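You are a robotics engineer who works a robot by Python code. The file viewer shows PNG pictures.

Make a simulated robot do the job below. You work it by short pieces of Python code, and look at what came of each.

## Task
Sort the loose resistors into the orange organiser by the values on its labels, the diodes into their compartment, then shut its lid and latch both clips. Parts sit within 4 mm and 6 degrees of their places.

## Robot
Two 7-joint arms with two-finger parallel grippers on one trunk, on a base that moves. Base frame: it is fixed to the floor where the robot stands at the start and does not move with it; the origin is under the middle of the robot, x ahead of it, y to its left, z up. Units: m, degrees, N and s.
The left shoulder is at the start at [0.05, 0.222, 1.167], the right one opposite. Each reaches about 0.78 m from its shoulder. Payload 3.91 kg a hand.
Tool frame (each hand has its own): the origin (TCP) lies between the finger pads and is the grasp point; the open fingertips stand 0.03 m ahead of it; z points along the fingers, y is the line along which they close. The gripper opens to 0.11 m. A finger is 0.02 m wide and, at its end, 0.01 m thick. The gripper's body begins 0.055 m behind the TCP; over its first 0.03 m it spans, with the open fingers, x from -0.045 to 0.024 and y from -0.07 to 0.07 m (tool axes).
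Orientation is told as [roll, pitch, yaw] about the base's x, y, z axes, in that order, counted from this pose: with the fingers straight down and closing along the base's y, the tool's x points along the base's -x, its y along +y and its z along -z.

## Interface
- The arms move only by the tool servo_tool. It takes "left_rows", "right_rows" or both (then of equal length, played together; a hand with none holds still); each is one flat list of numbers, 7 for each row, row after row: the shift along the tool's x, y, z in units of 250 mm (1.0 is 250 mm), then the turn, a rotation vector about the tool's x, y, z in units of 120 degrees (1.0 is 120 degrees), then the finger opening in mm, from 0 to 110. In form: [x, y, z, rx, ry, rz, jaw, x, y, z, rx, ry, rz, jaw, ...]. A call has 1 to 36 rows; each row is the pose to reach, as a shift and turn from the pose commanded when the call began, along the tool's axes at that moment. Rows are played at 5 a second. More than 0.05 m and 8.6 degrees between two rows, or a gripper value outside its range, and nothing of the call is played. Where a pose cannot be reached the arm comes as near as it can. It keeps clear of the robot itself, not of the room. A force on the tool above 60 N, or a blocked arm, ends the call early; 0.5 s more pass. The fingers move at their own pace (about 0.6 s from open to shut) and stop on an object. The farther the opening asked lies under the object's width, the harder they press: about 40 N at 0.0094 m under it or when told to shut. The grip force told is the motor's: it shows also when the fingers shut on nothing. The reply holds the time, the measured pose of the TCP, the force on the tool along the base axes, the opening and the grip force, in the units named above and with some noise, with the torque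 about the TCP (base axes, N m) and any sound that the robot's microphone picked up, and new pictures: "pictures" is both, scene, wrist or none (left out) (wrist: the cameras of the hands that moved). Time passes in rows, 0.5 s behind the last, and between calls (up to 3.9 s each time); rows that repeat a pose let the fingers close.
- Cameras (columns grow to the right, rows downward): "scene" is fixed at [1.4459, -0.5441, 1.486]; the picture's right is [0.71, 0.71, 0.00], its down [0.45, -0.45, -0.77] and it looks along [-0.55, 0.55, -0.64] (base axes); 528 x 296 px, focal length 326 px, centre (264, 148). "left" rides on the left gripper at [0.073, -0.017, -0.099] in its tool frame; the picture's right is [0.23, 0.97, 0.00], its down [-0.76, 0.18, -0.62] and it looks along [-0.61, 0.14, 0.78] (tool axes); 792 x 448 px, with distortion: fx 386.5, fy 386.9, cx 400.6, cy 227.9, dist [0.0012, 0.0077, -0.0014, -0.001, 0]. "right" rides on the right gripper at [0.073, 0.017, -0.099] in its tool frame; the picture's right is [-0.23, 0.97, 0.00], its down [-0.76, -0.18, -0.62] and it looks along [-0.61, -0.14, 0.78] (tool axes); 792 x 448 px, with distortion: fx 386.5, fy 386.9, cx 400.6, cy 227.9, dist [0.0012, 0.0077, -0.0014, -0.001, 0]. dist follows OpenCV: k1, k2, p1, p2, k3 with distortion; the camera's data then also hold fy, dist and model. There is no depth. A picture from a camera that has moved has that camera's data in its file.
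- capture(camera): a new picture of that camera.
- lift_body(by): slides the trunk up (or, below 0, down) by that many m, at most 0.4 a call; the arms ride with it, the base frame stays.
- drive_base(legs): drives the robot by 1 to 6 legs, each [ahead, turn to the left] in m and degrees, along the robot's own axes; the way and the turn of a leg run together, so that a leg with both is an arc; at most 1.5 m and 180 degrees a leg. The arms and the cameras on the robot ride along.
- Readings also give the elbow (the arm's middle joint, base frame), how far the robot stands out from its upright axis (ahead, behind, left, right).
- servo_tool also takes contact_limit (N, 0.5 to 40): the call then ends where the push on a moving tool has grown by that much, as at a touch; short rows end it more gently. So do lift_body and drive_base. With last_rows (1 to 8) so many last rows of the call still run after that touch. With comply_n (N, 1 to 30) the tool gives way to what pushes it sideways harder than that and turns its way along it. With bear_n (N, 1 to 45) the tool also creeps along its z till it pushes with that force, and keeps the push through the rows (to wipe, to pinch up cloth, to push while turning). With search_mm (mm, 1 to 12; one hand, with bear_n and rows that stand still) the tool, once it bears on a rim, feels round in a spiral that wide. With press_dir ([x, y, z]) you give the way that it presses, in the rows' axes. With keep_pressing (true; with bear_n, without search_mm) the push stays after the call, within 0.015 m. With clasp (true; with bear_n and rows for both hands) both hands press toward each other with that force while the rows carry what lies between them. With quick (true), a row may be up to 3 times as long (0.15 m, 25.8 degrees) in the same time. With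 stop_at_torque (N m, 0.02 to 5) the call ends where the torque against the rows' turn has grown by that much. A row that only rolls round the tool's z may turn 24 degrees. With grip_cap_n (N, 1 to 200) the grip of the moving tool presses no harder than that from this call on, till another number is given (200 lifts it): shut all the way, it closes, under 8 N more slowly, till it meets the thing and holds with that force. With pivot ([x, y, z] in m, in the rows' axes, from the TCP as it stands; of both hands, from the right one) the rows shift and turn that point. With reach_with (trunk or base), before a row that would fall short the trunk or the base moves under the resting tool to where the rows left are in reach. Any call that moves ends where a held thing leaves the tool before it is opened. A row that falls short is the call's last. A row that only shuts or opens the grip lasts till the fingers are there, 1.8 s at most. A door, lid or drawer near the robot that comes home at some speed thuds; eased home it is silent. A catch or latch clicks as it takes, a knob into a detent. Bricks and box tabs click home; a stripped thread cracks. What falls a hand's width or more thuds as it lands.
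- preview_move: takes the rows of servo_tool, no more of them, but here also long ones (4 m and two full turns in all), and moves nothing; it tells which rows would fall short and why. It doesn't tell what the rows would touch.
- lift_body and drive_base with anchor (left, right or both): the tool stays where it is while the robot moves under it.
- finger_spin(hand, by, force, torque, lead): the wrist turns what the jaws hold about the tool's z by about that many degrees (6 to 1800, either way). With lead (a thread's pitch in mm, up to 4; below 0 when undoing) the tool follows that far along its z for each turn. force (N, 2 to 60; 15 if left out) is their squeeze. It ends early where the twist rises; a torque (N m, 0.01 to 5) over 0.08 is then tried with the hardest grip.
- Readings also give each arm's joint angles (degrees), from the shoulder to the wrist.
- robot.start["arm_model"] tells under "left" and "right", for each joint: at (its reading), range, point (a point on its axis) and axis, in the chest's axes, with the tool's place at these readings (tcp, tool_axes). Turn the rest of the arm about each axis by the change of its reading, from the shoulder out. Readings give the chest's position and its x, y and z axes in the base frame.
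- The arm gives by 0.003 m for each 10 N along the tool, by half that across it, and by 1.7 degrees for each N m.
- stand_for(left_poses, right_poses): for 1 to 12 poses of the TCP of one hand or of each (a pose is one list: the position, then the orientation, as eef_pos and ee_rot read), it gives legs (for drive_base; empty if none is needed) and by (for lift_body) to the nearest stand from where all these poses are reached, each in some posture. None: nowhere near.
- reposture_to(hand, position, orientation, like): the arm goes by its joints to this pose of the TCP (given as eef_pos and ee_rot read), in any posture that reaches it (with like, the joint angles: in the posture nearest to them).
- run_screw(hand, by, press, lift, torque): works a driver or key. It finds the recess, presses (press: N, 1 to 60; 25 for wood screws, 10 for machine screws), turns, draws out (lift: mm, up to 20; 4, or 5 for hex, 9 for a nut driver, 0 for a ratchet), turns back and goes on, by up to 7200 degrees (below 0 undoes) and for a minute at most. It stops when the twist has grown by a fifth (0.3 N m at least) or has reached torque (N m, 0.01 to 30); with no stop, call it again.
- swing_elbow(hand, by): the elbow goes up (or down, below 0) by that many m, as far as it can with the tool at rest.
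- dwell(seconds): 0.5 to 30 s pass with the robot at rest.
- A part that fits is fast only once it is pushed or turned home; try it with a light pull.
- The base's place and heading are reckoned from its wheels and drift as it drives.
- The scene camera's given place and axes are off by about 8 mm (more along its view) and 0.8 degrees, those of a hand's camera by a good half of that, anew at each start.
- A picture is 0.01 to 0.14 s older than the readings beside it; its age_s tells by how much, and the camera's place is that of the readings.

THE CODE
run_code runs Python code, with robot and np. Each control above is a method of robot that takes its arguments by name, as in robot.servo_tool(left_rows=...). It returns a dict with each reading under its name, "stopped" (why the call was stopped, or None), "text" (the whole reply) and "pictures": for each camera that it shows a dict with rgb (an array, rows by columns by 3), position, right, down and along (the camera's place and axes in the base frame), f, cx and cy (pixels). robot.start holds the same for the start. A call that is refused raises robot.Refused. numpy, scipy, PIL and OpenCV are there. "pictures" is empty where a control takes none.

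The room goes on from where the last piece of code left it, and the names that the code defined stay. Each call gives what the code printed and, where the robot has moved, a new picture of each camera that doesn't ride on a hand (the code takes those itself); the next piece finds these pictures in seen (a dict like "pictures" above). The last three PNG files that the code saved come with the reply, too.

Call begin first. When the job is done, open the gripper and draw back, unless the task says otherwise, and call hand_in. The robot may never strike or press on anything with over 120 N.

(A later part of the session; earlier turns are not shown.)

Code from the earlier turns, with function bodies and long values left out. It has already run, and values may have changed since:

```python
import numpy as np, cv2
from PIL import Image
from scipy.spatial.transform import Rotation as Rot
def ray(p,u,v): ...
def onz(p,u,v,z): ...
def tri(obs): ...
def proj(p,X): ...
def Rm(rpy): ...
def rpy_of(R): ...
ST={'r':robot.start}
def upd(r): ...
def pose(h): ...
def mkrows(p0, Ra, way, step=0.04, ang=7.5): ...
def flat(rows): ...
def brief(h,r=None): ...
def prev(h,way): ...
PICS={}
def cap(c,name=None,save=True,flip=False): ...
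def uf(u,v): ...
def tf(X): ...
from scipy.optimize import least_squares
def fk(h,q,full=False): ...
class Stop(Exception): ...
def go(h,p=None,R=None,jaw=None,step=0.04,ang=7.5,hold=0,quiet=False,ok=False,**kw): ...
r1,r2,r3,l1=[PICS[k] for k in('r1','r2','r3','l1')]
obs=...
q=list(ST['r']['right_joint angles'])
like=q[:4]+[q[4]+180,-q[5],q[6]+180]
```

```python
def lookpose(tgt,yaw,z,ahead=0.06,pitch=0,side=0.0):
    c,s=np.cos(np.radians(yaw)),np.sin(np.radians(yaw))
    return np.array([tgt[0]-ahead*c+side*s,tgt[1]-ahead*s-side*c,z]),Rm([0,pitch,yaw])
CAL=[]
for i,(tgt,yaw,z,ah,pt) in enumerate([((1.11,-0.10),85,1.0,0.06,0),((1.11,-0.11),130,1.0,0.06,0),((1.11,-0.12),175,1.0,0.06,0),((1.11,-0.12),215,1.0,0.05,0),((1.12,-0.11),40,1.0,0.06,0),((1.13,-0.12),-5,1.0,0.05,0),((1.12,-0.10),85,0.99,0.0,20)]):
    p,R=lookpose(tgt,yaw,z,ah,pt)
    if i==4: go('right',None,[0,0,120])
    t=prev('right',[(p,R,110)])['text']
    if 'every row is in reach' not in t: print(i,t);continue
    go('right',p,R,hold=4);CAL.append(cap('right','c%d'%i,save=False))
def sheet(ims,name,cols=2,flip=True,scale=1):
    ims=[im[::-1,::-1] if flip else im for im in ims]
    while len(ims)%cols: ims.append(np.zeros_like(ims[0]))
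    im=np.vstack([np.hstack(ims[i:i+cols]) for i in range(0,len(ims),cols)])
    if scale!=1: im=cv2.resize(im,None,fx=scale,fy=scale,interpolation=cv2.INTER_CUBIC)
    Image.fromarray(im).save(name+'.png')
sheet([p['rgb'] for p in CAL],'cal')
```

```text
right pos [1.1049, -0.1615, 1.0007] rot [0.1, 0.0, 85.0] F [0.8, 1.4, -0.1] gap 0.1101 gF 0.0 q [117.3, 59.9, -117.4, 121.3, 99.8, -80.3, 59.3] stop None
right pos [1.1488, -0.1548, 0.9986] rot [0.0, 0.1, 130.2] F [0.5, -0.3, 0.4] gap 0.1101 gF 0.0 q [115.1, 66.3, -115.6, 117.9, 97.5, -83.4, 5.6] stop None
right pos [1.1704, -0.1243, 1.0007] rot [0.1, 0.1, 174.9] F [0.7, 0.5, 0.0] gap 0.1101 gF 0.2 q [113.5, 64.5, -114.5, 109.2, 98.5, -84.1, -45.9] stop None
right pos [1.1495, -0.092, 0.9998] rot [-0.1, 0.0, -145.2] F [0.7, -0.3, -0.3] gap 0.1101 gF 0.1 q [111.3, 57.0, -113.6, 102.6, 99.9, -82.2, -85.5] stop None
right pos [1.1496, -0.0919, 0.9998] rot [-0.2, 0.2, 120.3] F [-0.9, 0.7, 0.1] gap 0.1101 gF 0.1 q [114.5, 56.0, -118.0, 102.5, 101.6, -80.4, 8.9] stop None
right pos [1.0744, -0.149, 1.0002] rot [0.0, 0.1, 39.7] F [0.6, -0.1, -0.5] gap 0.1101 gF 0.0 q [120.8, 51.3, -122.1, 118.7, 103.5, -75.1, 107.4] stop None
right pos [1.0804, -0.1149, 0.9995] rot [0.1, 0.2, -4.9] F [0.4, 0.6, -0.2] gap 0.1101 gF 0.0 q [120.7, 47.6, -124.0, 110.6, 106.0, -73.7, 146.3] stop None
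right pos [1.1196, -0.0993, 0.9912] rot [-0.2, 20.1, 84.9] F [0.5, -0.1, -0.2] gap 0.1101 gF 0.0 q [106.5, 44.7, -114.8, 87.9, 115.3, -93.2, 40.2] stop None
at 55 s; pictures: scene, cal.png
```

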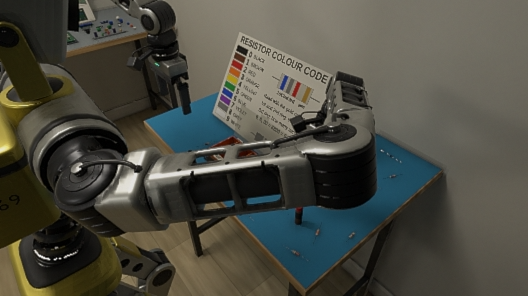

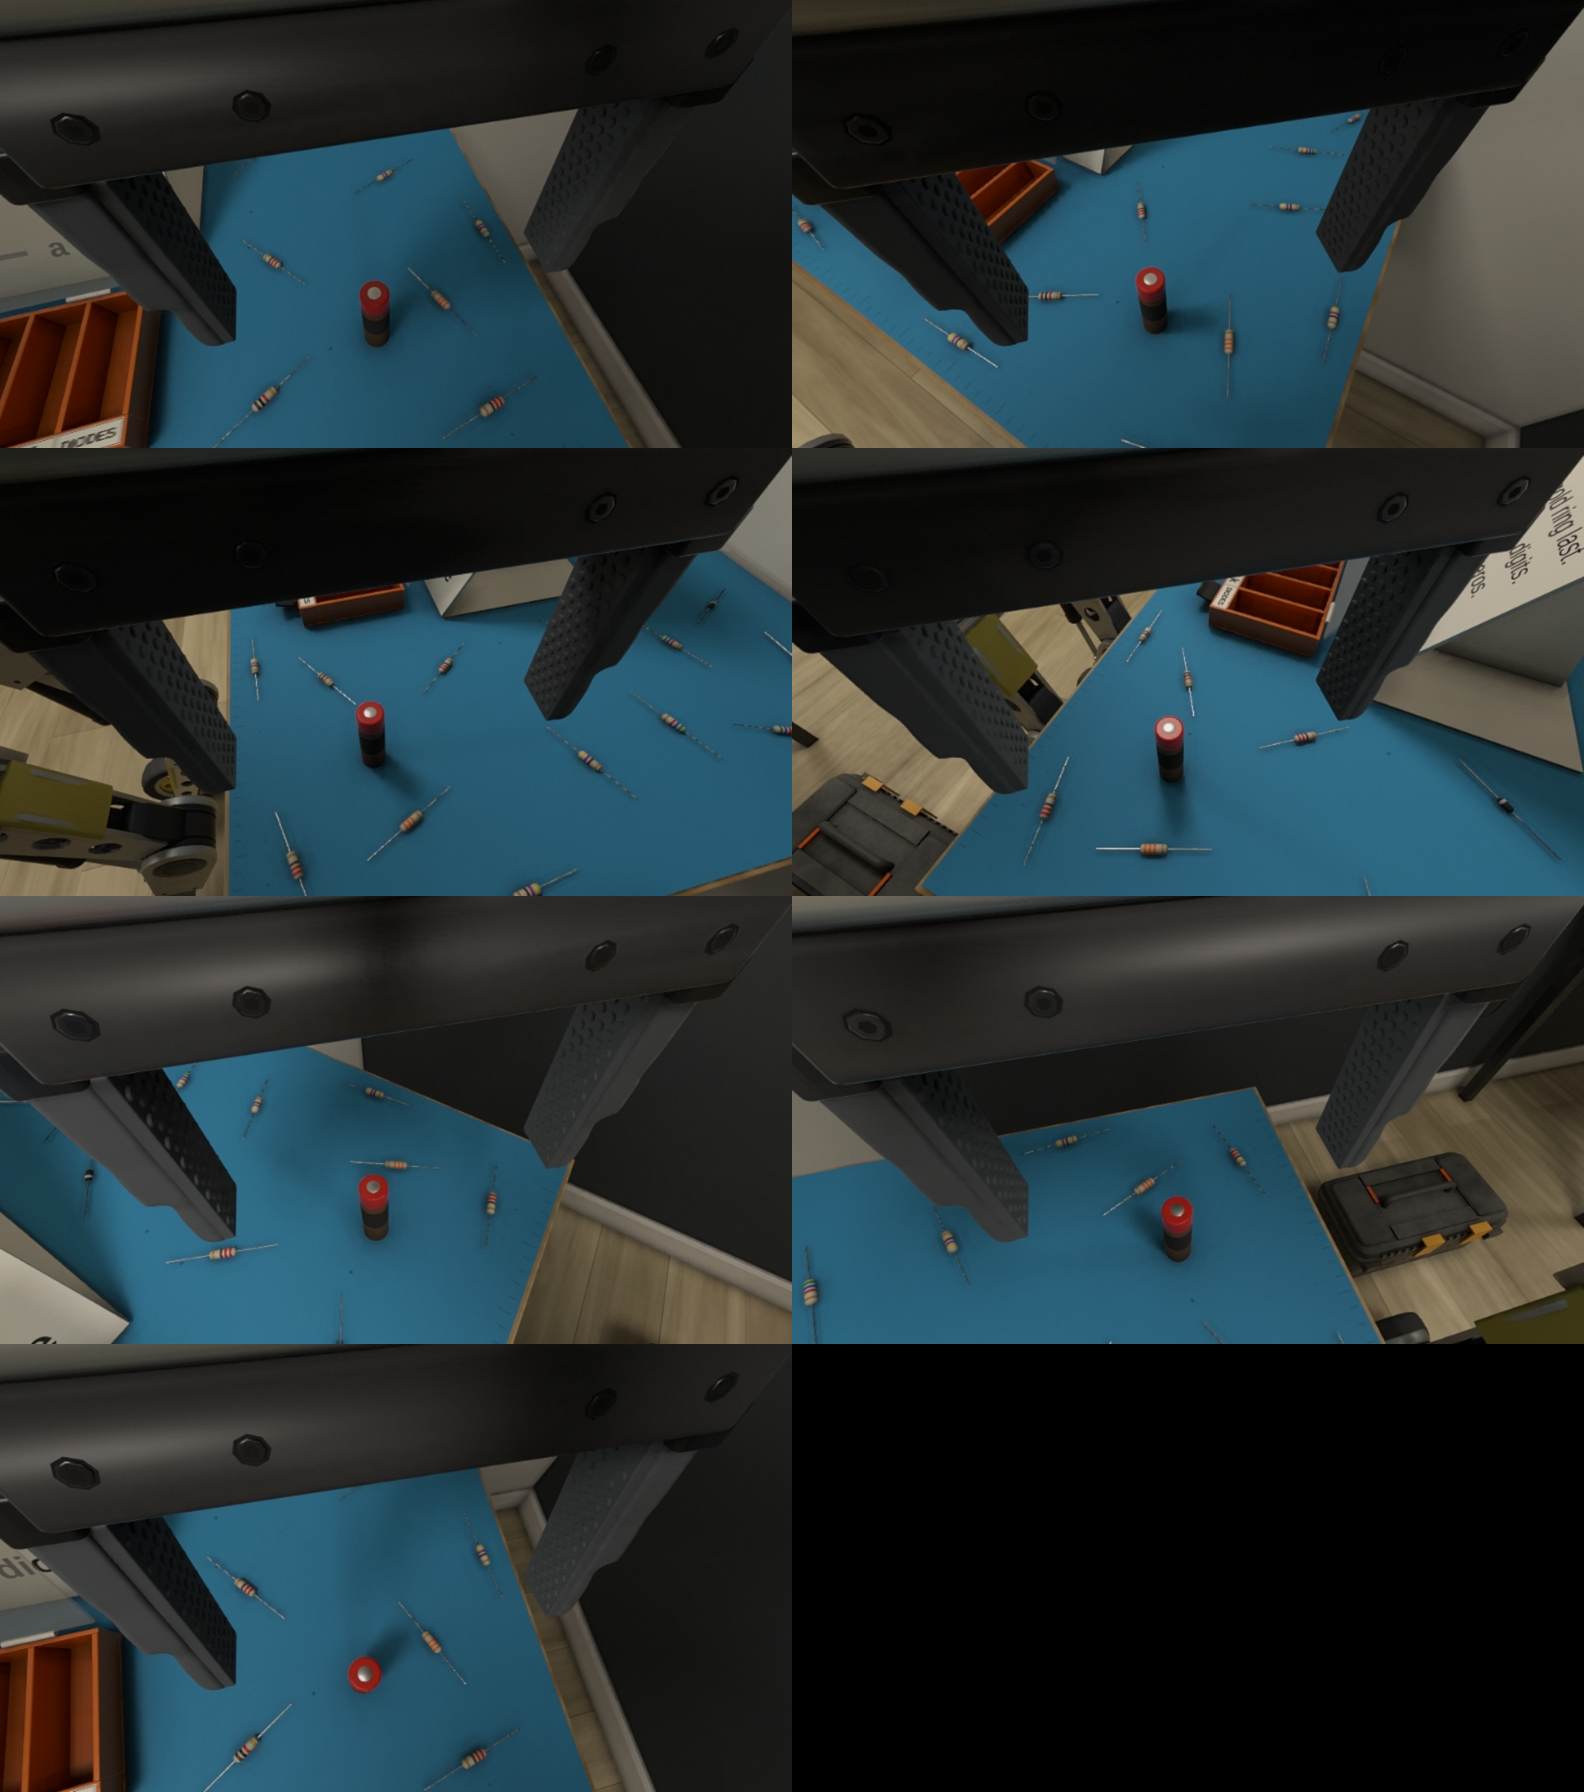

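```python
PARTS=dict(A=[1.1618,0.0294],B=[1.1544,0.1146],C=[1.1885,0.1969],D=[1.0828,0.1794],E=[0.976,0.2292],F=[1.0425,-0.0412],G=[1.2215,-0.0623],H=[1.1604,-0.1139],I=[1.165,-0.193],J=[1.0229,-0.142],M=[0.985,-0.205])
def blob(p,uv,rad=22,k=5):
    im=p['rgb'].astype(float);H,W=im.shape[:2];u,v=int(round(uv[0])),int(round(uv[1]))
    if u<12 or v<12 or u>W-12 or v>H-12: return None
    u0,v0=max(0,u-rad-10),max(0,v-rad-10);w=im[v0:v+rad+10,u0:u+rad+10]
    w=cv2.resize(w,None,fx=4,fy=4,interpolation=cv2.INTER_CUBIC)
    bg=np.median(w.reshape(-1,3),0)
    if not bg[2]>bg[0]*1.6: return None
    s=(w[...,0]+4)/(w[...,2]+4)
    m=(s>0.72).astype(np.uint8)
    m=cv2.morphologyEx(m,cv2.MORPH_CLOSE,cv2.getStructuringElement(cv2.MORPH_ELLIPSE,(13,13)))
    m=cv2.morphologyEx(m,cv2.MORPH_OPEN,cv2.getStructuringElement(cv2.MORPH_ELLIPSE,(4*k+1,4*k+1)))
    n,lab,st,ce=cv2.connectedComponentsWithStats(m)
    best=None
    for i in range(1,n):
        x,y,ww,hh,a=st[i]
        if x==0 or y==0 or x+ww==m.shape[1] or y+hh==m.shape[0]: continue
        c=(ce[i]+0.5)/4-0.5+[u0,v0];d=np.linalg.norm(c-uv)
        if d<rad and (best is None or d<best[0]): best=(d,c,a/16)
    return None if best is None else best[1]
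views=CAL+[r1,r2,r3]
OBS=[]
for i,p in enumerate(views):
    for k,xy in PARTS.items():
        uv=proj(p,[xy[0],xy[1],0.822])[0]
        c=blob(p,uv,k=4 if i<7 else 3)
        if c is not None: OBS.append((i,k,c))
print(len(OBS))
CORR={'right':np.zeros(6),'left':np.zeros(6)}
def corr(p,c):
    M=np.stack([p['right'],p['down'],p['along']],1);q=dict(p)
    U,_,Vt=np.linalg.svd(M);M=U@Vt
    M2=M@Rot.from_rotvec(c[3:6]).as_matrix()
    q['position']=np.array(p['position'])+M@c[:3];q['right'],q['down'],q['along']=M2.T
    return q
keys=list(PARTS)
def res(x):
    c=x[:6];z=x[6];XY=x[7:7+2*len(keys)].reshape(-1,2);dv=x[7+2*len(keys):].reshape(-1,6)
    V=[corr(p,c+dv[i]) for i,p in enumerate(views)]
    e=[(proj(V[i],[*XY[keys.index(k)],z])[0]-uv)/0.5 for i,k,uv in OBS]
    return np.concatenate(e+[c[:3]/0.005,c[3:]/0.01,(dv[:,:3]/0.0004).ravel(),(dv[:,3:]/0.0012).ravel()])
x0=np.concatenate([np.zeros(6),[0.822],np.array([PARTS[k] for k in keys]).ravel(),np.zeros(6*len(views))])
s=least_squares(res,x0,loss='soft_l1',x_scale=0.001)
print(s.x[:3]*1000,np.degrees(s.x[3:6]),s.x[6])
cov=np.linalg.inv(s.jac.T@s.jac);print('sd',np.sqrt(np.diag(cov))[:7]*1000)
e=res(s.x)[:2*len(OBS)].reshape(-1,2)*0.5;print('rms',np.sqrt((e**2).mean()),np.abs(e).max())
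for k,xy in zip(keys,s.x[7:7+2*len(keys)].reshape(-1,2)):print(k,xy,sum(o[1]==k for o in OBS))
print(s.x[7+2*len(keys):].reshape(-1,6)*1000)
```

```text
63
[2.0682 2.6652 3.486 ] [-0.3475 -0.3424  0.2437] 0.8269652241444446
sd [0.7443 1.1552 1.5774 1.9522 3.1328 3.1906 1.7527]
rms 0.19366802874104422 1.3031221997338207
A [1.1621 0.0344] 8
B [1.1546 0.118 ] 6
C [1.1888 0.1968] 3
D [1.0854 0.1827] 4
E [0.9786 0.2371] 2
F [ 1.0429 -0.0312] 8
G [ 1.2234 -0.0562] 7
H [ 1.161  -0.1085] 9
I [ 1.1626 -0.1883] 7
J [ 1.0238 -0.1371] 6
M [ 0.9884 -0.1948] 3
[[ 0.452   0.0147  0.0885 -0.1357  0.746   0.6225]
 [-0.3472  0.3451 -0.0082 -0.7779 -1.2785 -0.0432]
 [-0.2403 -0.1728  0.0004  0.4995 -0.6998 -0.5224]
 [ 0.381  -0.0144 -0.2978  0.01    1.2553 -0.1597]
 [-0.2437 -0.2195  0.0997  0.5236 -0.5052 -0.6775]
 [-0.3799  0.1175  0.0977 -0.3755 -1.2038 -0.0786]
 [ 0.0096  0.0417 -0.1257 -0.0779  0.0203  0.0358]
 [ 0.3709 -0.1552  0.022   0.5818  1.3741  0.7666]
 [-0.005   0.0581  0.1048 -0.1729 -0.1055  0.0829]
 [ 0.1167  0.0377 -0.0166 -0.1557  0.4255  0.0883]]
at 55 s; pictures: none, as the robot has not moved
```

```python
CORR['right']=s.x[:6].copy()
_cap=cap
def cap(c,name=None,save=True,flip=True):
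    p=robot.capture(camera=c)['pictures'][c]
    raw=p
    if c!='scene': p=corr(p,CORR[c]);p['raw']=raw;p['tcp']=pose(c)
    if name:
        PICS[name]=p
        if save: Image.fromarray(p['rgb'][::-1,::-1] if (flip and c!='scene') else p['rgb']).save(name+'.png')
    return p
go('right',[1.10,0.01,0.97],[0,0,85],jaw=20,hold=2)
go('right',[1.10,0.01,0.875],[0,0,85],hold=3)
cap('right','t1')
r=go('right',[1.10,0.01,0.845],[0,0,85],step=0.002,contact_limit=3,ok=True);print(r['text'])
```

```text
right pos [1.0999, 0.0101, 0.9691] rot [-0.1, 0.0, 85.1] F [0.1, 0.6, 0.7] gap 0.02 gF 0.0 q [103.3, 34.5, -114.0, 74.1, 105.4, -77.8, 37.4] stop None
right pos [1.0994, 0.0096, 0.8754] rot [0.3, -0.1, 85.2] F [-0.7, 0.7, 0.2] gap 0.02 gF 0.1 q [92.6, 32.7, -115.8, 70.7, 100.9, -67.6, 37.1] stop None
right pos [1.0994, 0.0105, 0.8499] rot [0.3, -0.1, 85.2] F [0.0, 0.5, 0.7] gap 0.02 gF 0.0 q [89.3, 31.5, -115.6, 68.3, 99.8, -65.5, 36.4] stop stopped in row 16 (right hand): the force on the tool changed by as much as was asked; the commanded pose now lies on the row's line, as far along as the tool got
time: 61.1
left_eef_pos: [0.7282, -0.1948, 1.0614]
left_ee_rot: [0.2, -0.2, 86.7]
left_force: [0.8, 0.5, -0.4]
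left_torque: [-0.02, -0.01, 0.02]
left_finger_gap: 0.11
left_gripper_force: 0.1
left_joint angles: [149.0, 29.6, -135.2, 127.9, 129.2, -59.4, 66.2]
left_elbow: [0.4952, -0.3006, 1.3872]
right_eef_pos: [1.0994, 0.0105, 0.8499]
right_ee_rot: [0.3, -0.1, 85.2]
right_force: [0.0, 0.5, 0.7]
right_torque: [-0.02, 0.01, 0.0]
right_finger_gap: 0.02
right_gripper_force: 0.0
right_joint angles: [89.3, 31.5, -115.6, 68.3, 99.8, -65.5, 36.4]
right_elbow: [1.2242, -0.2256, 1.1571]
right joints allow a turn about the tool's z of: [140.0, -210.0]
trunk travel left (down, up): [-0.409, 0.073]
robot x, y, heading: [0.8441, -0.5186, 86.8]
stands out: [0.588, 0.293, 0.428, 0.435]
chest position: [0.8429, -0.5188, 1.1675]
chest axes: [[0.055, 0.9985, 0.0], [-0.9985, 0.055, 0.0], [0.0, 0.0, 1.0]]
stops so far: 1
stopped in row 16 (right hand): the force on the tool changed by as much as was asked; the commanded pose now lies on the row's line, as far along as the tool got
at 61 s; pictures: scene, t1.png
```

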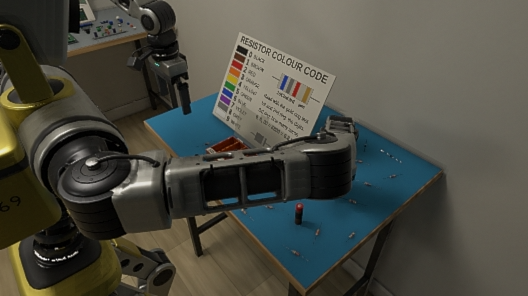

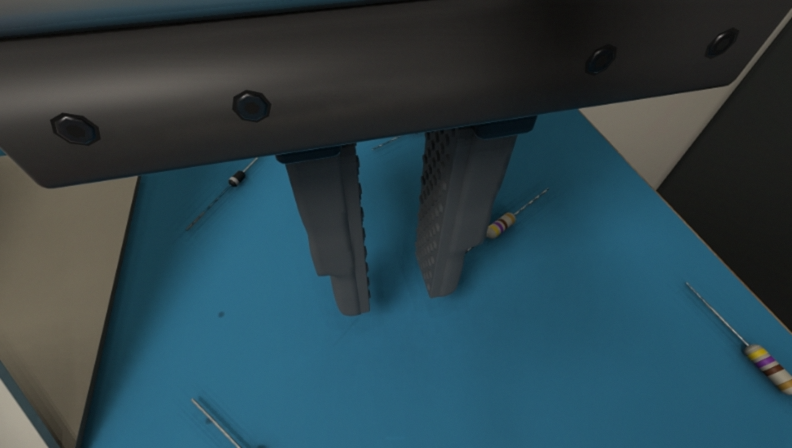

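```python
r=upd(robot.dwell(seconds=0.6));brief('right')
pt=cap('right','touch',save=False)
r=go('right',[1.10,0.01,0.845],[0,0,85],step=0.001,contact_limit=3,ok=True)
go('right',[1.10,0.01,0.90],[0,0,85],hold=1)
def crop(p,box,sc=4,flip=True,marks=None,gain=1.0):
    im=p['rgb'][::-1,::-1] if flip else p['rgb']
    u0,v0,u1,v1=box
    c=cv2.resize(np.ascontiguousarray(im[v0:v1,u0:u1]),None,fx=sc,fy=sc,interpolation=cv2.INTER_CUBIC)
    c=np.clip(c.astype(float)*gain,0,255).astype(np.uint8)
    if marks is not None:
        for m in np.atleast_2d(marks):
            uv=proj(p,m)[0]
            if flip: uv=np.array([791,447])-uv
            cv2.circle(c,(int((uv[0]-u0+0.5)*sc),int((uv[1]-v0+0.5)*sc)),3,(255,255,0),-1)
    return c
T,R=pt['tcp']
mk=[T+R@np.array([x,y,0.03]) for x in(-0.01,0.01) for y in(-0.02,-0.01,0.01,0.02)]
Image.fromarray(crop(pt,(290,200,510,340),6,marks=mk,gain=1.6)).save('a.png')
p=CAL[0];T,R=pose('right');q=corr(p,CORR['right'])
# open fingers: tool pose recovered from the camera pose
def tool_from_cam(raw,h='right'):
    sg=1 if h=='right' else -1
    st=robot.start['pictures'][h];M0=np.stack([st['right'],st['down'],st['along']],1)
    Rt=Rm(robot.start[h+'_ee_rot']);Mt=Rt.T@M0
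    M=np.stack([raw['right'],raw['down'],raw['along']],1);R=M@np.linalg.inv(Mt)
    return np.array(raw['position'])-R@np.array([0.073,0.017*sg,-0.099]),R
T,R=tool_from_cam(p);print(T)
mk=[T+R@np.array([x,y,0.03]) for x in(-0.01,0.01) for y in(-0.065,-0.055,0.055,0.065)]
Image.fromarray(np.hstack([crop(q,(160,250,280,370),6,marks=mk,gain=1.6),crop(q,(500,180,620,300),6,marks=mk,gain=1.6)])).save('b.png')
```

```text
right pos [1.0995, 0.0105, 0.8499] rot [0.3, -0.1, 85.2] F [0.4, -0.1, 0.5] gap 0.02 gF 0.0 q [89.3, 31.6, -115.6, 68.3, 99.8, -65.5, 36.4] stop None
right pos [1.0999, 0.0103, 0.8499] rot [-0.1, 0.2, 84.5] F [0.3, 0.1, 0.1] gap 0.02 gF 0.2 q [89.2, 31.3, -115.6, 67.9, 99.8, -66.0, 36.9] stop stopped in row 3 (right hand): the force on the tool changed by as much as was asked; the commanded pose now lies on the row's line, as far along as the tool got
right pos [1.099, 0.0095, 0.9001] rot [-0.4, -0.2, 85.0] F [-0.2, 0.8, 0.0] gap 0.02 gF 0.0 q [94.5, 33.7, -113.6, 72.3, 100.0, -71.2, 38.0] stop None
[ 1.1052 -0.1617  0.9997]
at 64 s; pictures: scene, a.png, b.png
```

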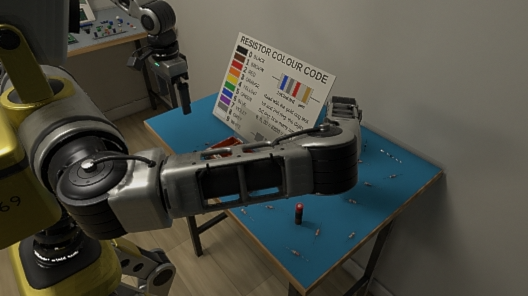

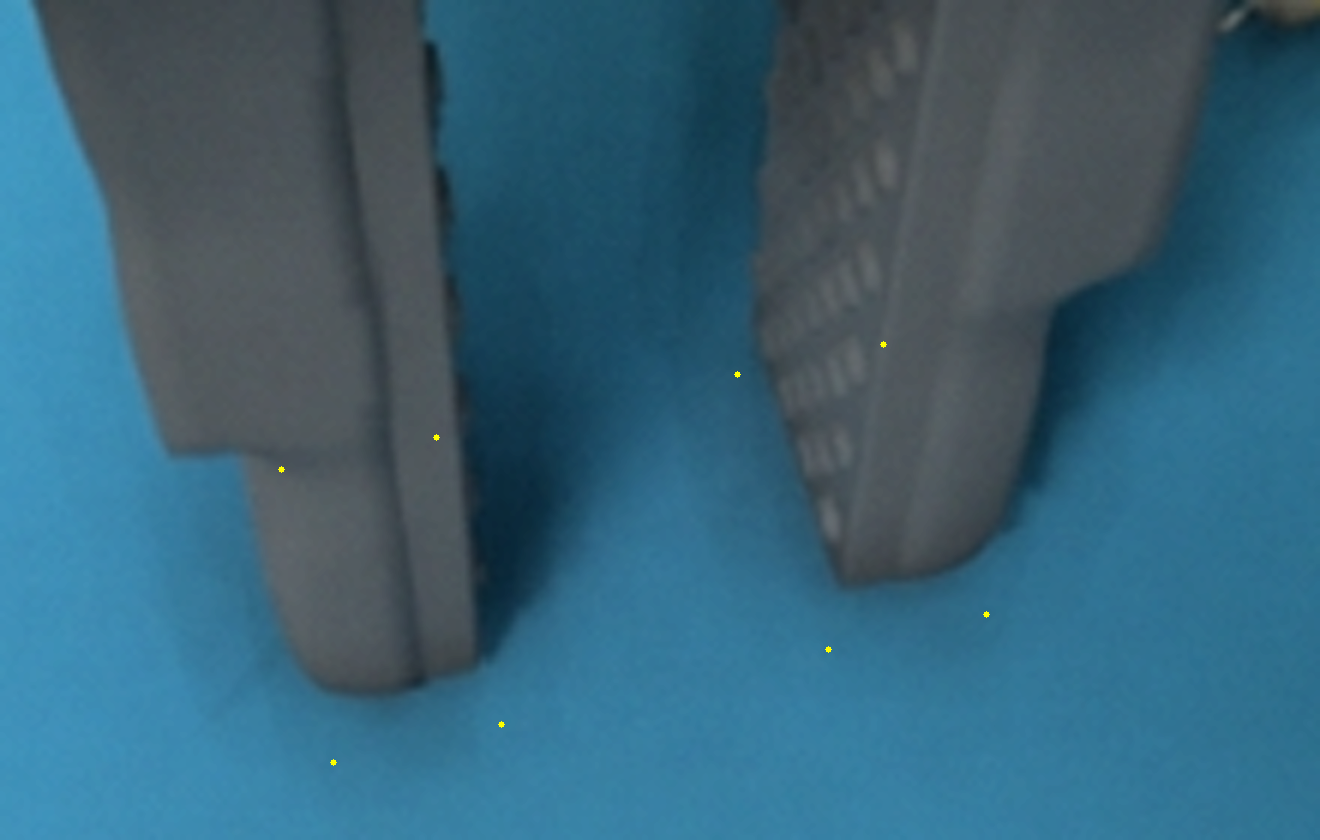

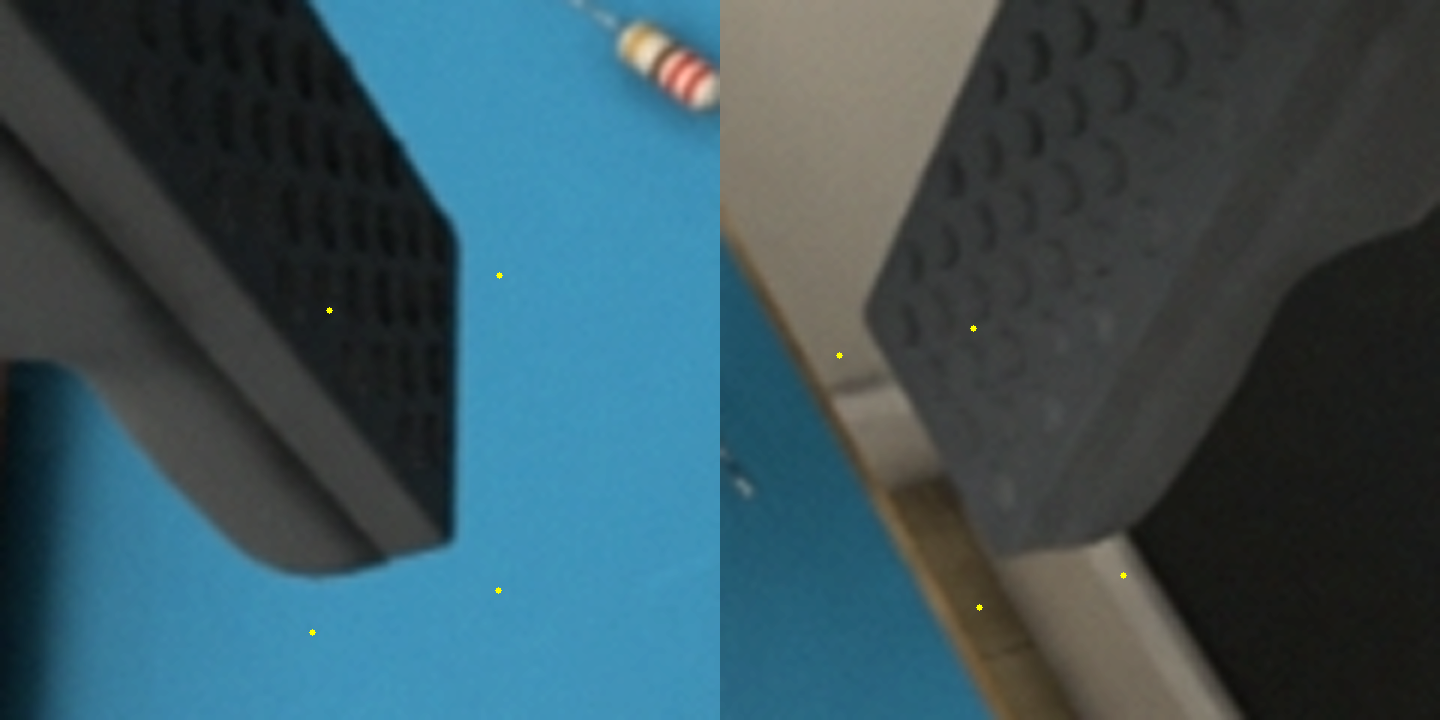

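```python
T1,R1=tool_from_cam(CAL[0]);q1=corr(CAL[0],CORR['right']);T2,R2=tool_from_cam(pt['raw'])
def rs(x):
    xn,xf,z,y0,dy=x;e=[]
    for (q,T,R,g,ob) in [(q1,T1,R1,0.055,[(xn,1,235.3,339.5),(xf,1,236,289.5),(xn,-1,546.2,272.3),(xf,-1,523.5,231.5)]),(pt,T2,R2,0.01,[(xn,1,369.2,310.3),(xn,-1,430,297.3),(xf,-1,415.3,253.7)])]:
        for xx,sg,u,v in ob: e+=list(proj(q,T+R@np.array([xx,y0+sg*(g+dy),z]))[0]-uf(u,v))
    return np.array(e)
f=least_squares(rs,[0.01,-0.01,0.03,0,0],x_scale=0.001);print(f.x*1000,f.fun)
go('right',[1.03,-0.10,0.99],[0,0,85],jaw=110,hold=1)
go('right',[0.92,-0.15,0.98],[0,10,85],hold=4);cap('right','o1')
print(ST['r']['right_elbow'])
```

```text
[  8.6419 -10.4287  25.9607   0.203    0.9635] [-0.0205 -0.631  -0.0333 -0.2208  0.0532  0.6851  0.2425 -0.1955 -0.17   -0.1142 -0.0248  0.2486 -0.0155  0.3098]
right pos [1.0328, -0.1002, 0.9916] rot [0.3, -0.1, 85.1] F [0.0, 0.1, -0.3] gap 0.1099 gF 0.0 q [110.0, 41.5, -111.9, 106.9, 102.1, -77.8, 62.9] stop None
right pos [0.9201, -0.1515, 0.9789] rot [0.2, 10.2, 85.2] F [0.1, -0.1, -0.3] gap 0.1099 gF 0.1 q [105.7, 23.8, -108.7, 104.3, 111.7, -77.1, 75.8] stop None
[1.1845, -0.2135, 1.2408]
at 67 s; pictures: scene, o1.png
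```

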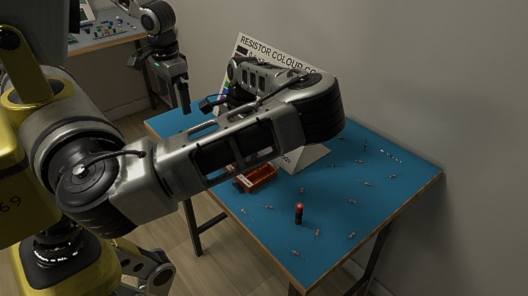

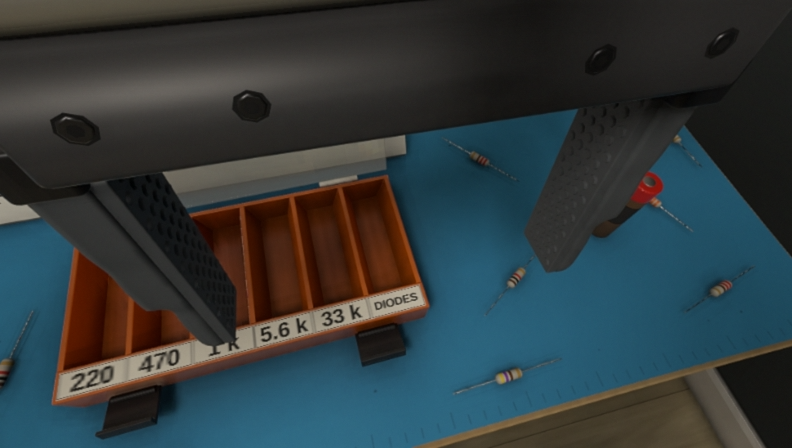

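```python
ZT=0.824;TIP=0.026
go('left',[0.58,-0.22,1.06],[0,0,86.7],hold=1)
go('right',[0.83,-0.15,0.98],[0,10,85],hold=4);cap('right','o2')
go('right',[0.85,-0.22,0.98],[0,-10,85],hold=4);cap('right','o3')
go('right',[1.05,-0.14,0.99],[0,0,120],hold=1)
go('right',[1.06,-0.12,0.96],[0,-15,175],hold=4);cap('right','o4')
```

```text
left pos [0.5817, -0.2205, 1.0591] rot [-0.1, -0.1, 86.9] F [-0.1, 0.5, 0.0] gap 0.11 gF 0.1 q [141.7, 77.0, -124.3, 136.7, 109.1, -93.6, 56.9] stop None
right pos [0.83, -0.1502, 0.9792] rot [-0.5, 9.8, 85.1] F [-0.6, -0.5, -0.2] gap 0.1099 gF 0.0 q [103.7, 7.0, -106.0, 92.4, 113.5, -77.3, 81.1] stop None
right pos [0.8488, -0.2185, 0.9798] rot [0.2, -9.8, 84.8] F [-0.6, -0.4, -0.2] gap 0.1099 gF 0.0 q [115.9, 7.7, -110.2, 122.1, 94.7, -66.8, 112.6] stop None
right pos [1.0499, -0.1406, 0.9893] rot [0.1, -0.2, 120.1] F [-0.1, -0.3, 0.0] gap 0.1099 gF 0.1 q [114.4, 47.6, -117.1, 117.1, 100.9, -75.1, 30.9] stop None
right pos [1.0595, -0.1202, 0.9609] rot [-0.3, -14.9, 175.0] F [-0.4, -0.2, 0.8] gap 0.1099 gF 0.0 q [105.2, 56.4, -113.3, 112.8, 102.6, -64.7, -36.8] stop None
at 75 s; pictures: scene, o2.png, o3.png, o4.png
```

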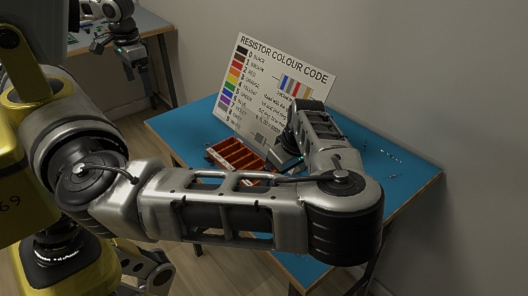

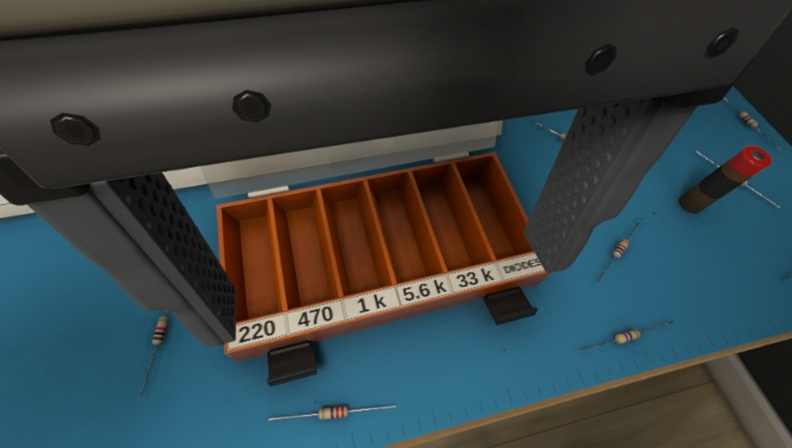

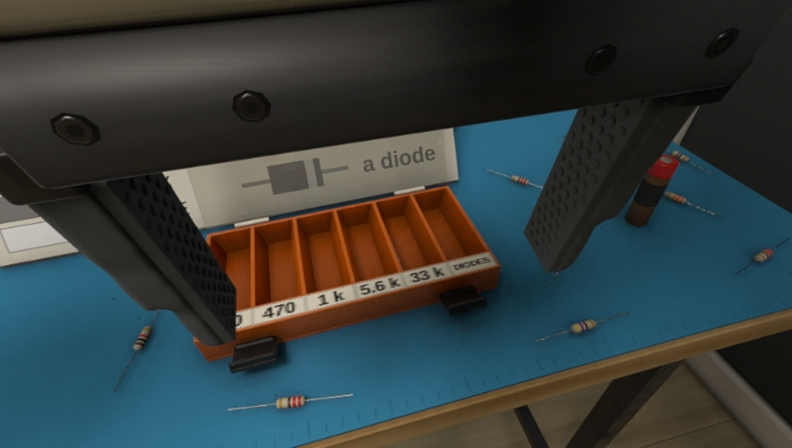

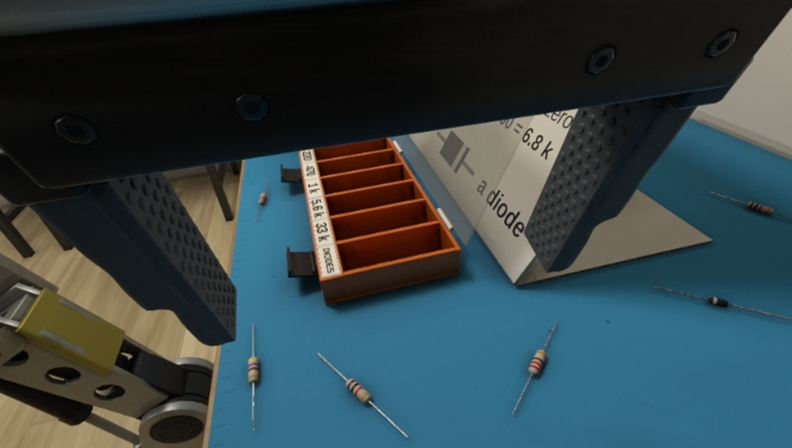

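```python
go('right',[1.08,-0.09,0.96],[0,-35,175],hold=4);cap('right','o5',save=False)
o1,o2,o3,o4,o5=[PICS['o%d'%i] for i in range(1,6)]
Image.fromarray(crop(o2,(190,130,570,400),4,gain=1.5)).save('a.png')
Image.fromarray(crop(o4,(260,110,560,320),5,gain=1.5)).save('b.png')
Image.fromarray(crop(o5,(200,100,600,448),3,gain=1.5)).save('c.png')
```

```text
right pos [1.0802, -0.0895, 0.9599] rot [0.3, -34.9, 174.8] F [0.1, -0.5, -0.3] gap 0.1099 gF 0.1 q [94.7, 63.0, -105.9, 100.8, 121.4, -58.6, -62.6] stop None
at 77 s; pictures: scene, a.png, b.png, c.png
```

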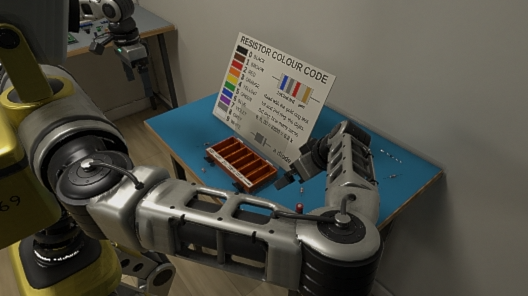

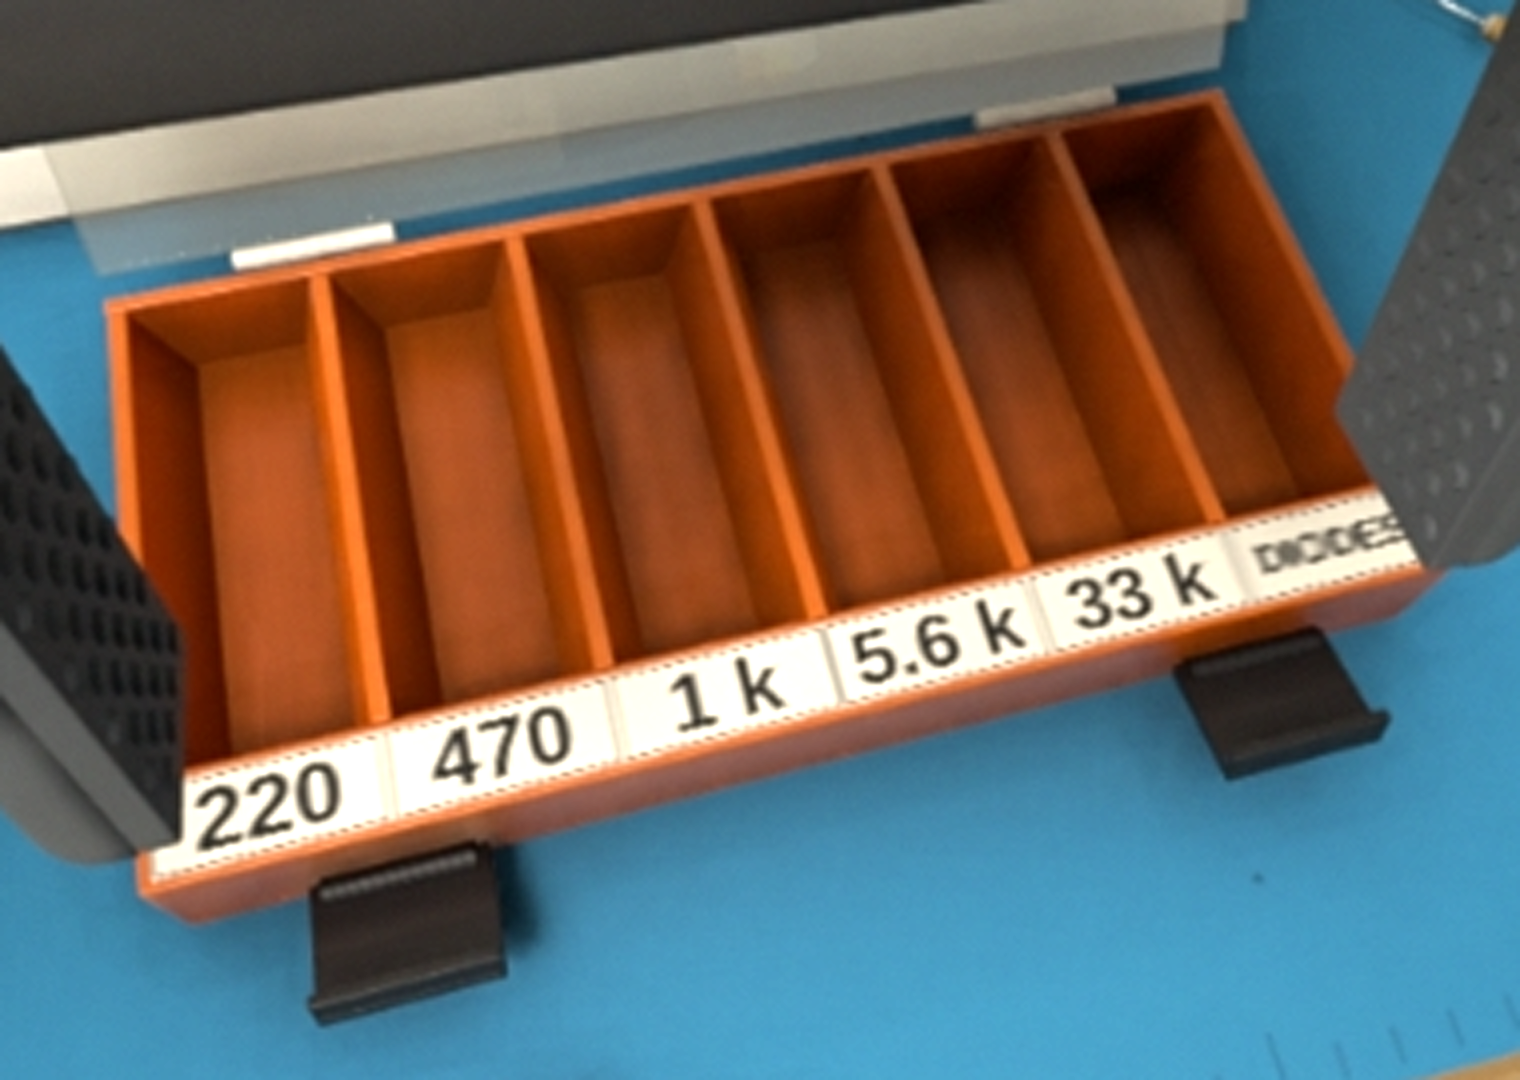

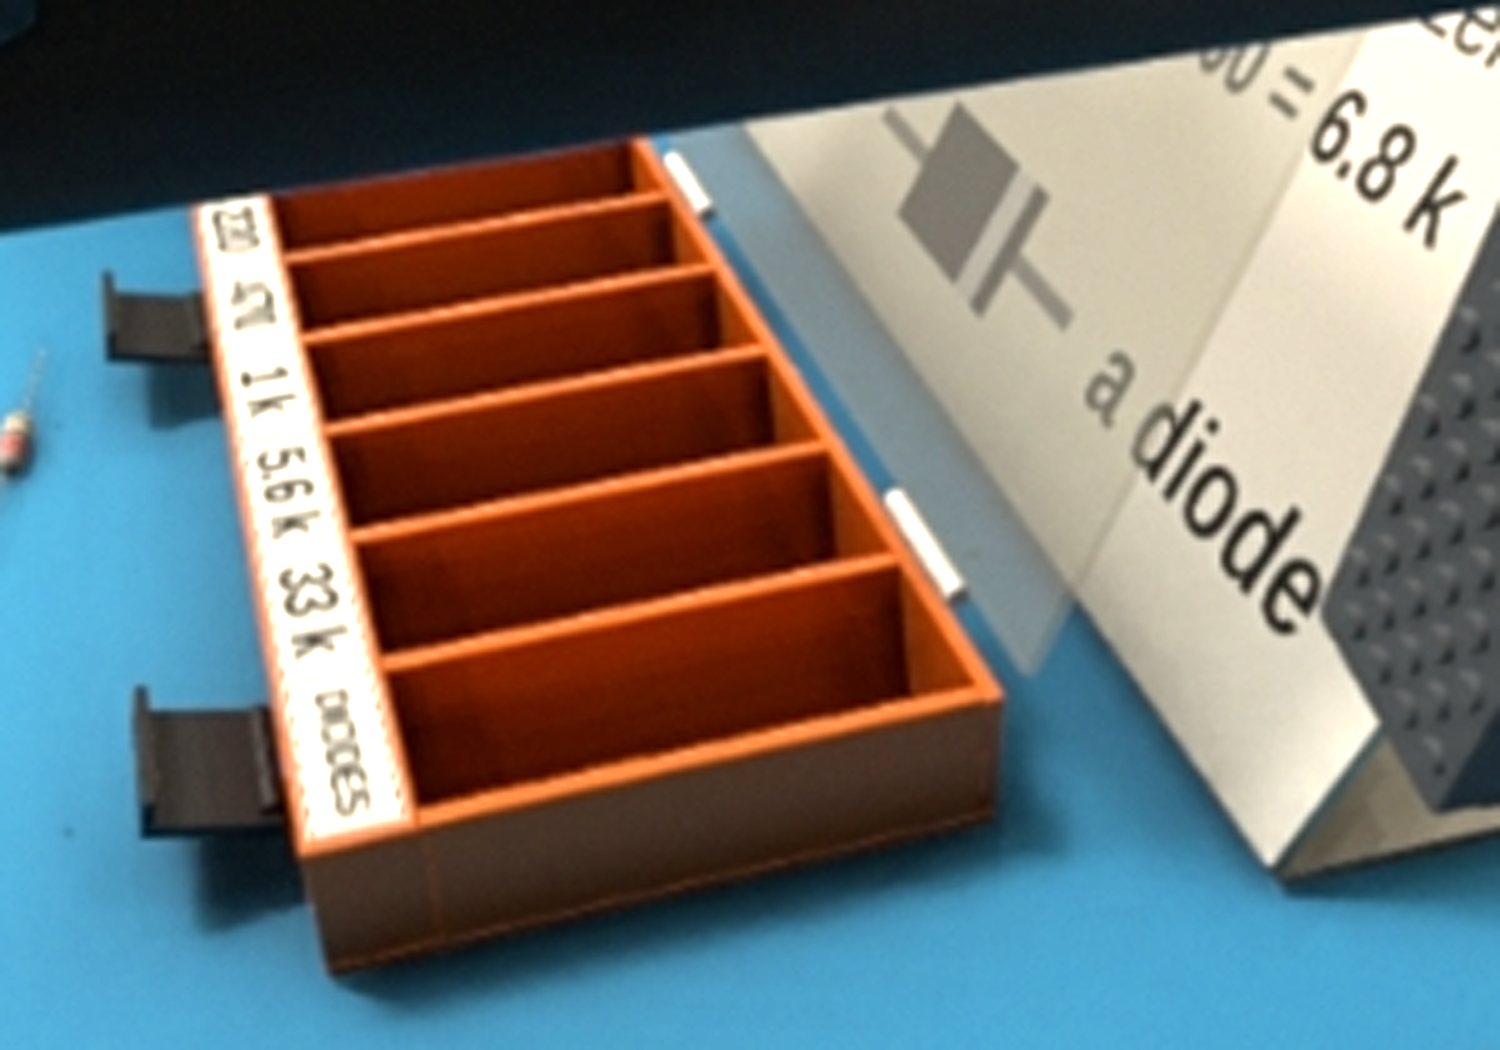

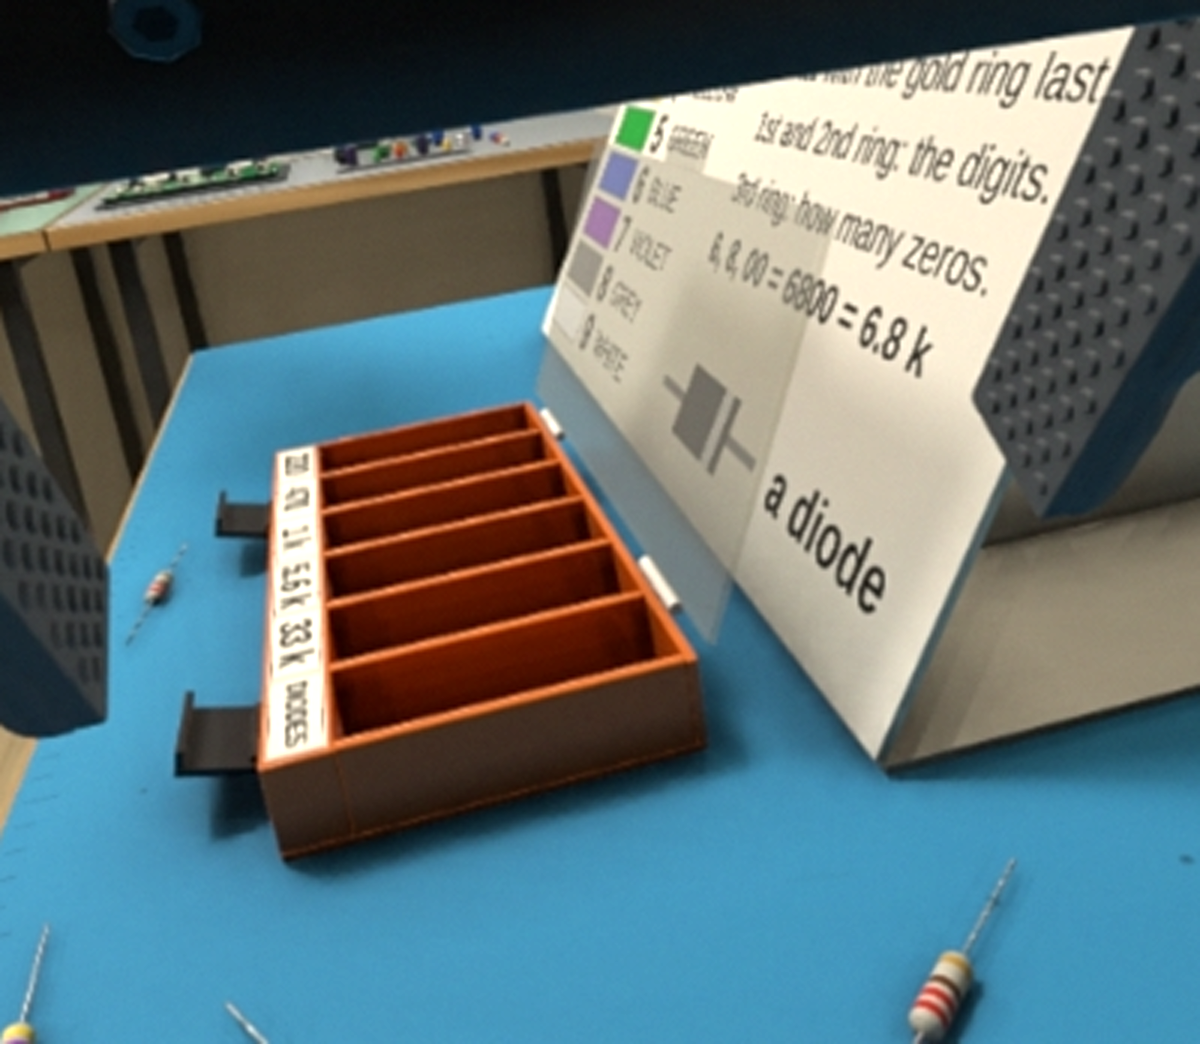

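```python
def cp(box,sc,x,y): return uf(box[0]+x/sc-0.5,box[1]+y/sc-0.5)
A_=lambda x,y:(o2,*cp((190,130),4,x,y));B_=lambda x,y:(o4,*cp((260,110),5,x,y));C_=lambda x,y:(o5,*cp((200,100),3,x,y))
O1=lambda x,y:(o1,*uf(x,y));O3=lambda x,y:(o3,*uf(x,y))
feat={'topBR':[A_(1222,90),B_(1003,695),C_(698,660),O1(388.5,175.5),O3(448.5,185.5)],
'topBL':[A_(104,301),C_(530,401)],
'topFR':[B_(300,857),C_(260,770),O1(430.5,306),O3(502,266)],
'topFL':[A_(138,895),C_(274,451),O1(52,404.5)],
'botFR':[B_(332,976),C_(284,858),A_(1398,615)],
'botBR':[B_(993,818),C_(706,745)],
'div5back':[A_(1055,137),B_(893,558),C_(643,594)],
'div5front':[A_(1217,520),B_(384,664),C_(331,667)],
'div1back':[A_(319,278),B_(668,197),C_(543,429)],
'div1front':[A_(379,722),B_(289,261),C_(321,475)],
'clipR_outer_bottom_right':[A_(1382,738),B_(142,836),C_(176,774)],
'clipR_hooktip_left':[A_(1232,760),B_(140,688),C_(189,692)],
'clipR_hooktip_right':[A_(1386,712),B_(130,775),C_(178,740)],
'clipL_outer_bottom_right':[A_(506,975),B_(106,358),C_(217,537)],
'clipL_hooktip_left':[A_(311,1005),B_(105,273),C_(223,492)],
'clipR_pivot_right':[A_(1302,637),B_(272,812)],
'hingeR_right':[A_(1115,96),B_(958,593),C_(675,605)],
'lid_botR':[A_(1220,66),B_(1032,675),C_(712,645)],
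'lid_botL':[A_(101,275),C_(538,385)],
'chartBR':[A_(1245,20),B_(1275,870),C_(882,762)],
}
FE={}
for k,o in feat.items():
    X,e=tri(o);FE[k]=X;print(k,X,np.round(np.array(e)*1000,1))
ux=FE['topBR']-FE['topBL'];print(np.linalg.norm(ux),np.degrees(np.arctan2(ux[1],ux[0])));ux=FE['topFR']-FE['topFL'];print(np.linalg.norm(ux),np.degrees(np.arctan2(ux[1],ux[0])))
```

```text
topBR [ 0.9582 -0.0404  0.8488] [0.4 1.6 1.1 1.2 0.7]
topBL [ 0.7432 -0.0276  0.8468] [0.5 0.5]
topFR [ 0.9526 -0.1436  0.8488] [1.  0.8 0.8 1.2]
topFL [ 0.7379 -0.1321  0.848 ] [0.1 0.4 0.3]
botFR [ 0.9519 -0.1432  0.824 ] [0.9 0.4 0.7]
botBR [ 0.9563 -0.0398  0.823 ] [0.8 0.8]
div5back [ 0.9213 -0.0412  0.8487] [0.3 1.4 1.1]
div5front [ 0.9164 -0.1244  0.8489] [0.4 1.2 0.9]
div1back [ 0.78   -0.0322  0.8475] [0.9 1.2 0.5]
div1front [ 0.7755 -0.1162  0.8479] [0.8 1.5 0.7]
clipR_outer_bottom_right [ 0.93   -0.1647  0.8396] [0.6 1.  0.7]
clipR_hooktip_left [ 0.9024 -0.1612  0.8448] [0.7 1.2 0.8]
clipR_hooktip_right [ 0.9281 -0.163   0.8484] [0.4 2.  2. ]
clipL_outer_bottom_right [ 0.7851 -0.1567  0.8383] [0.7 1.6 1.3]
clipL_hooktip_left [ 0.7581 -0.1532  0.8443] [0.6 1.3 1. ]
clipR_pivot_right [ 0.9271 -0.1452  0.8362] [0.1 0.1]
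hingeR_right [ 0.9357 -0.0369  0.851 ] [0.2 1.1 1. ]
lid_botR [ 0.9587 -0.0362  0.8519] [0.2 1.4 1.2]
lid_botL [ 0.7445 -0.0245  0.8525] [0.8 0.8]
chartBR [ 0.9858 -0.0089  0.8277] [0.3 1.1 0.9]
0.2154103428661101 -3.421671117209876
0.21509327958138774 -3.0822110178460784
at 77 s; pictures: none, as the robot has not moved
```

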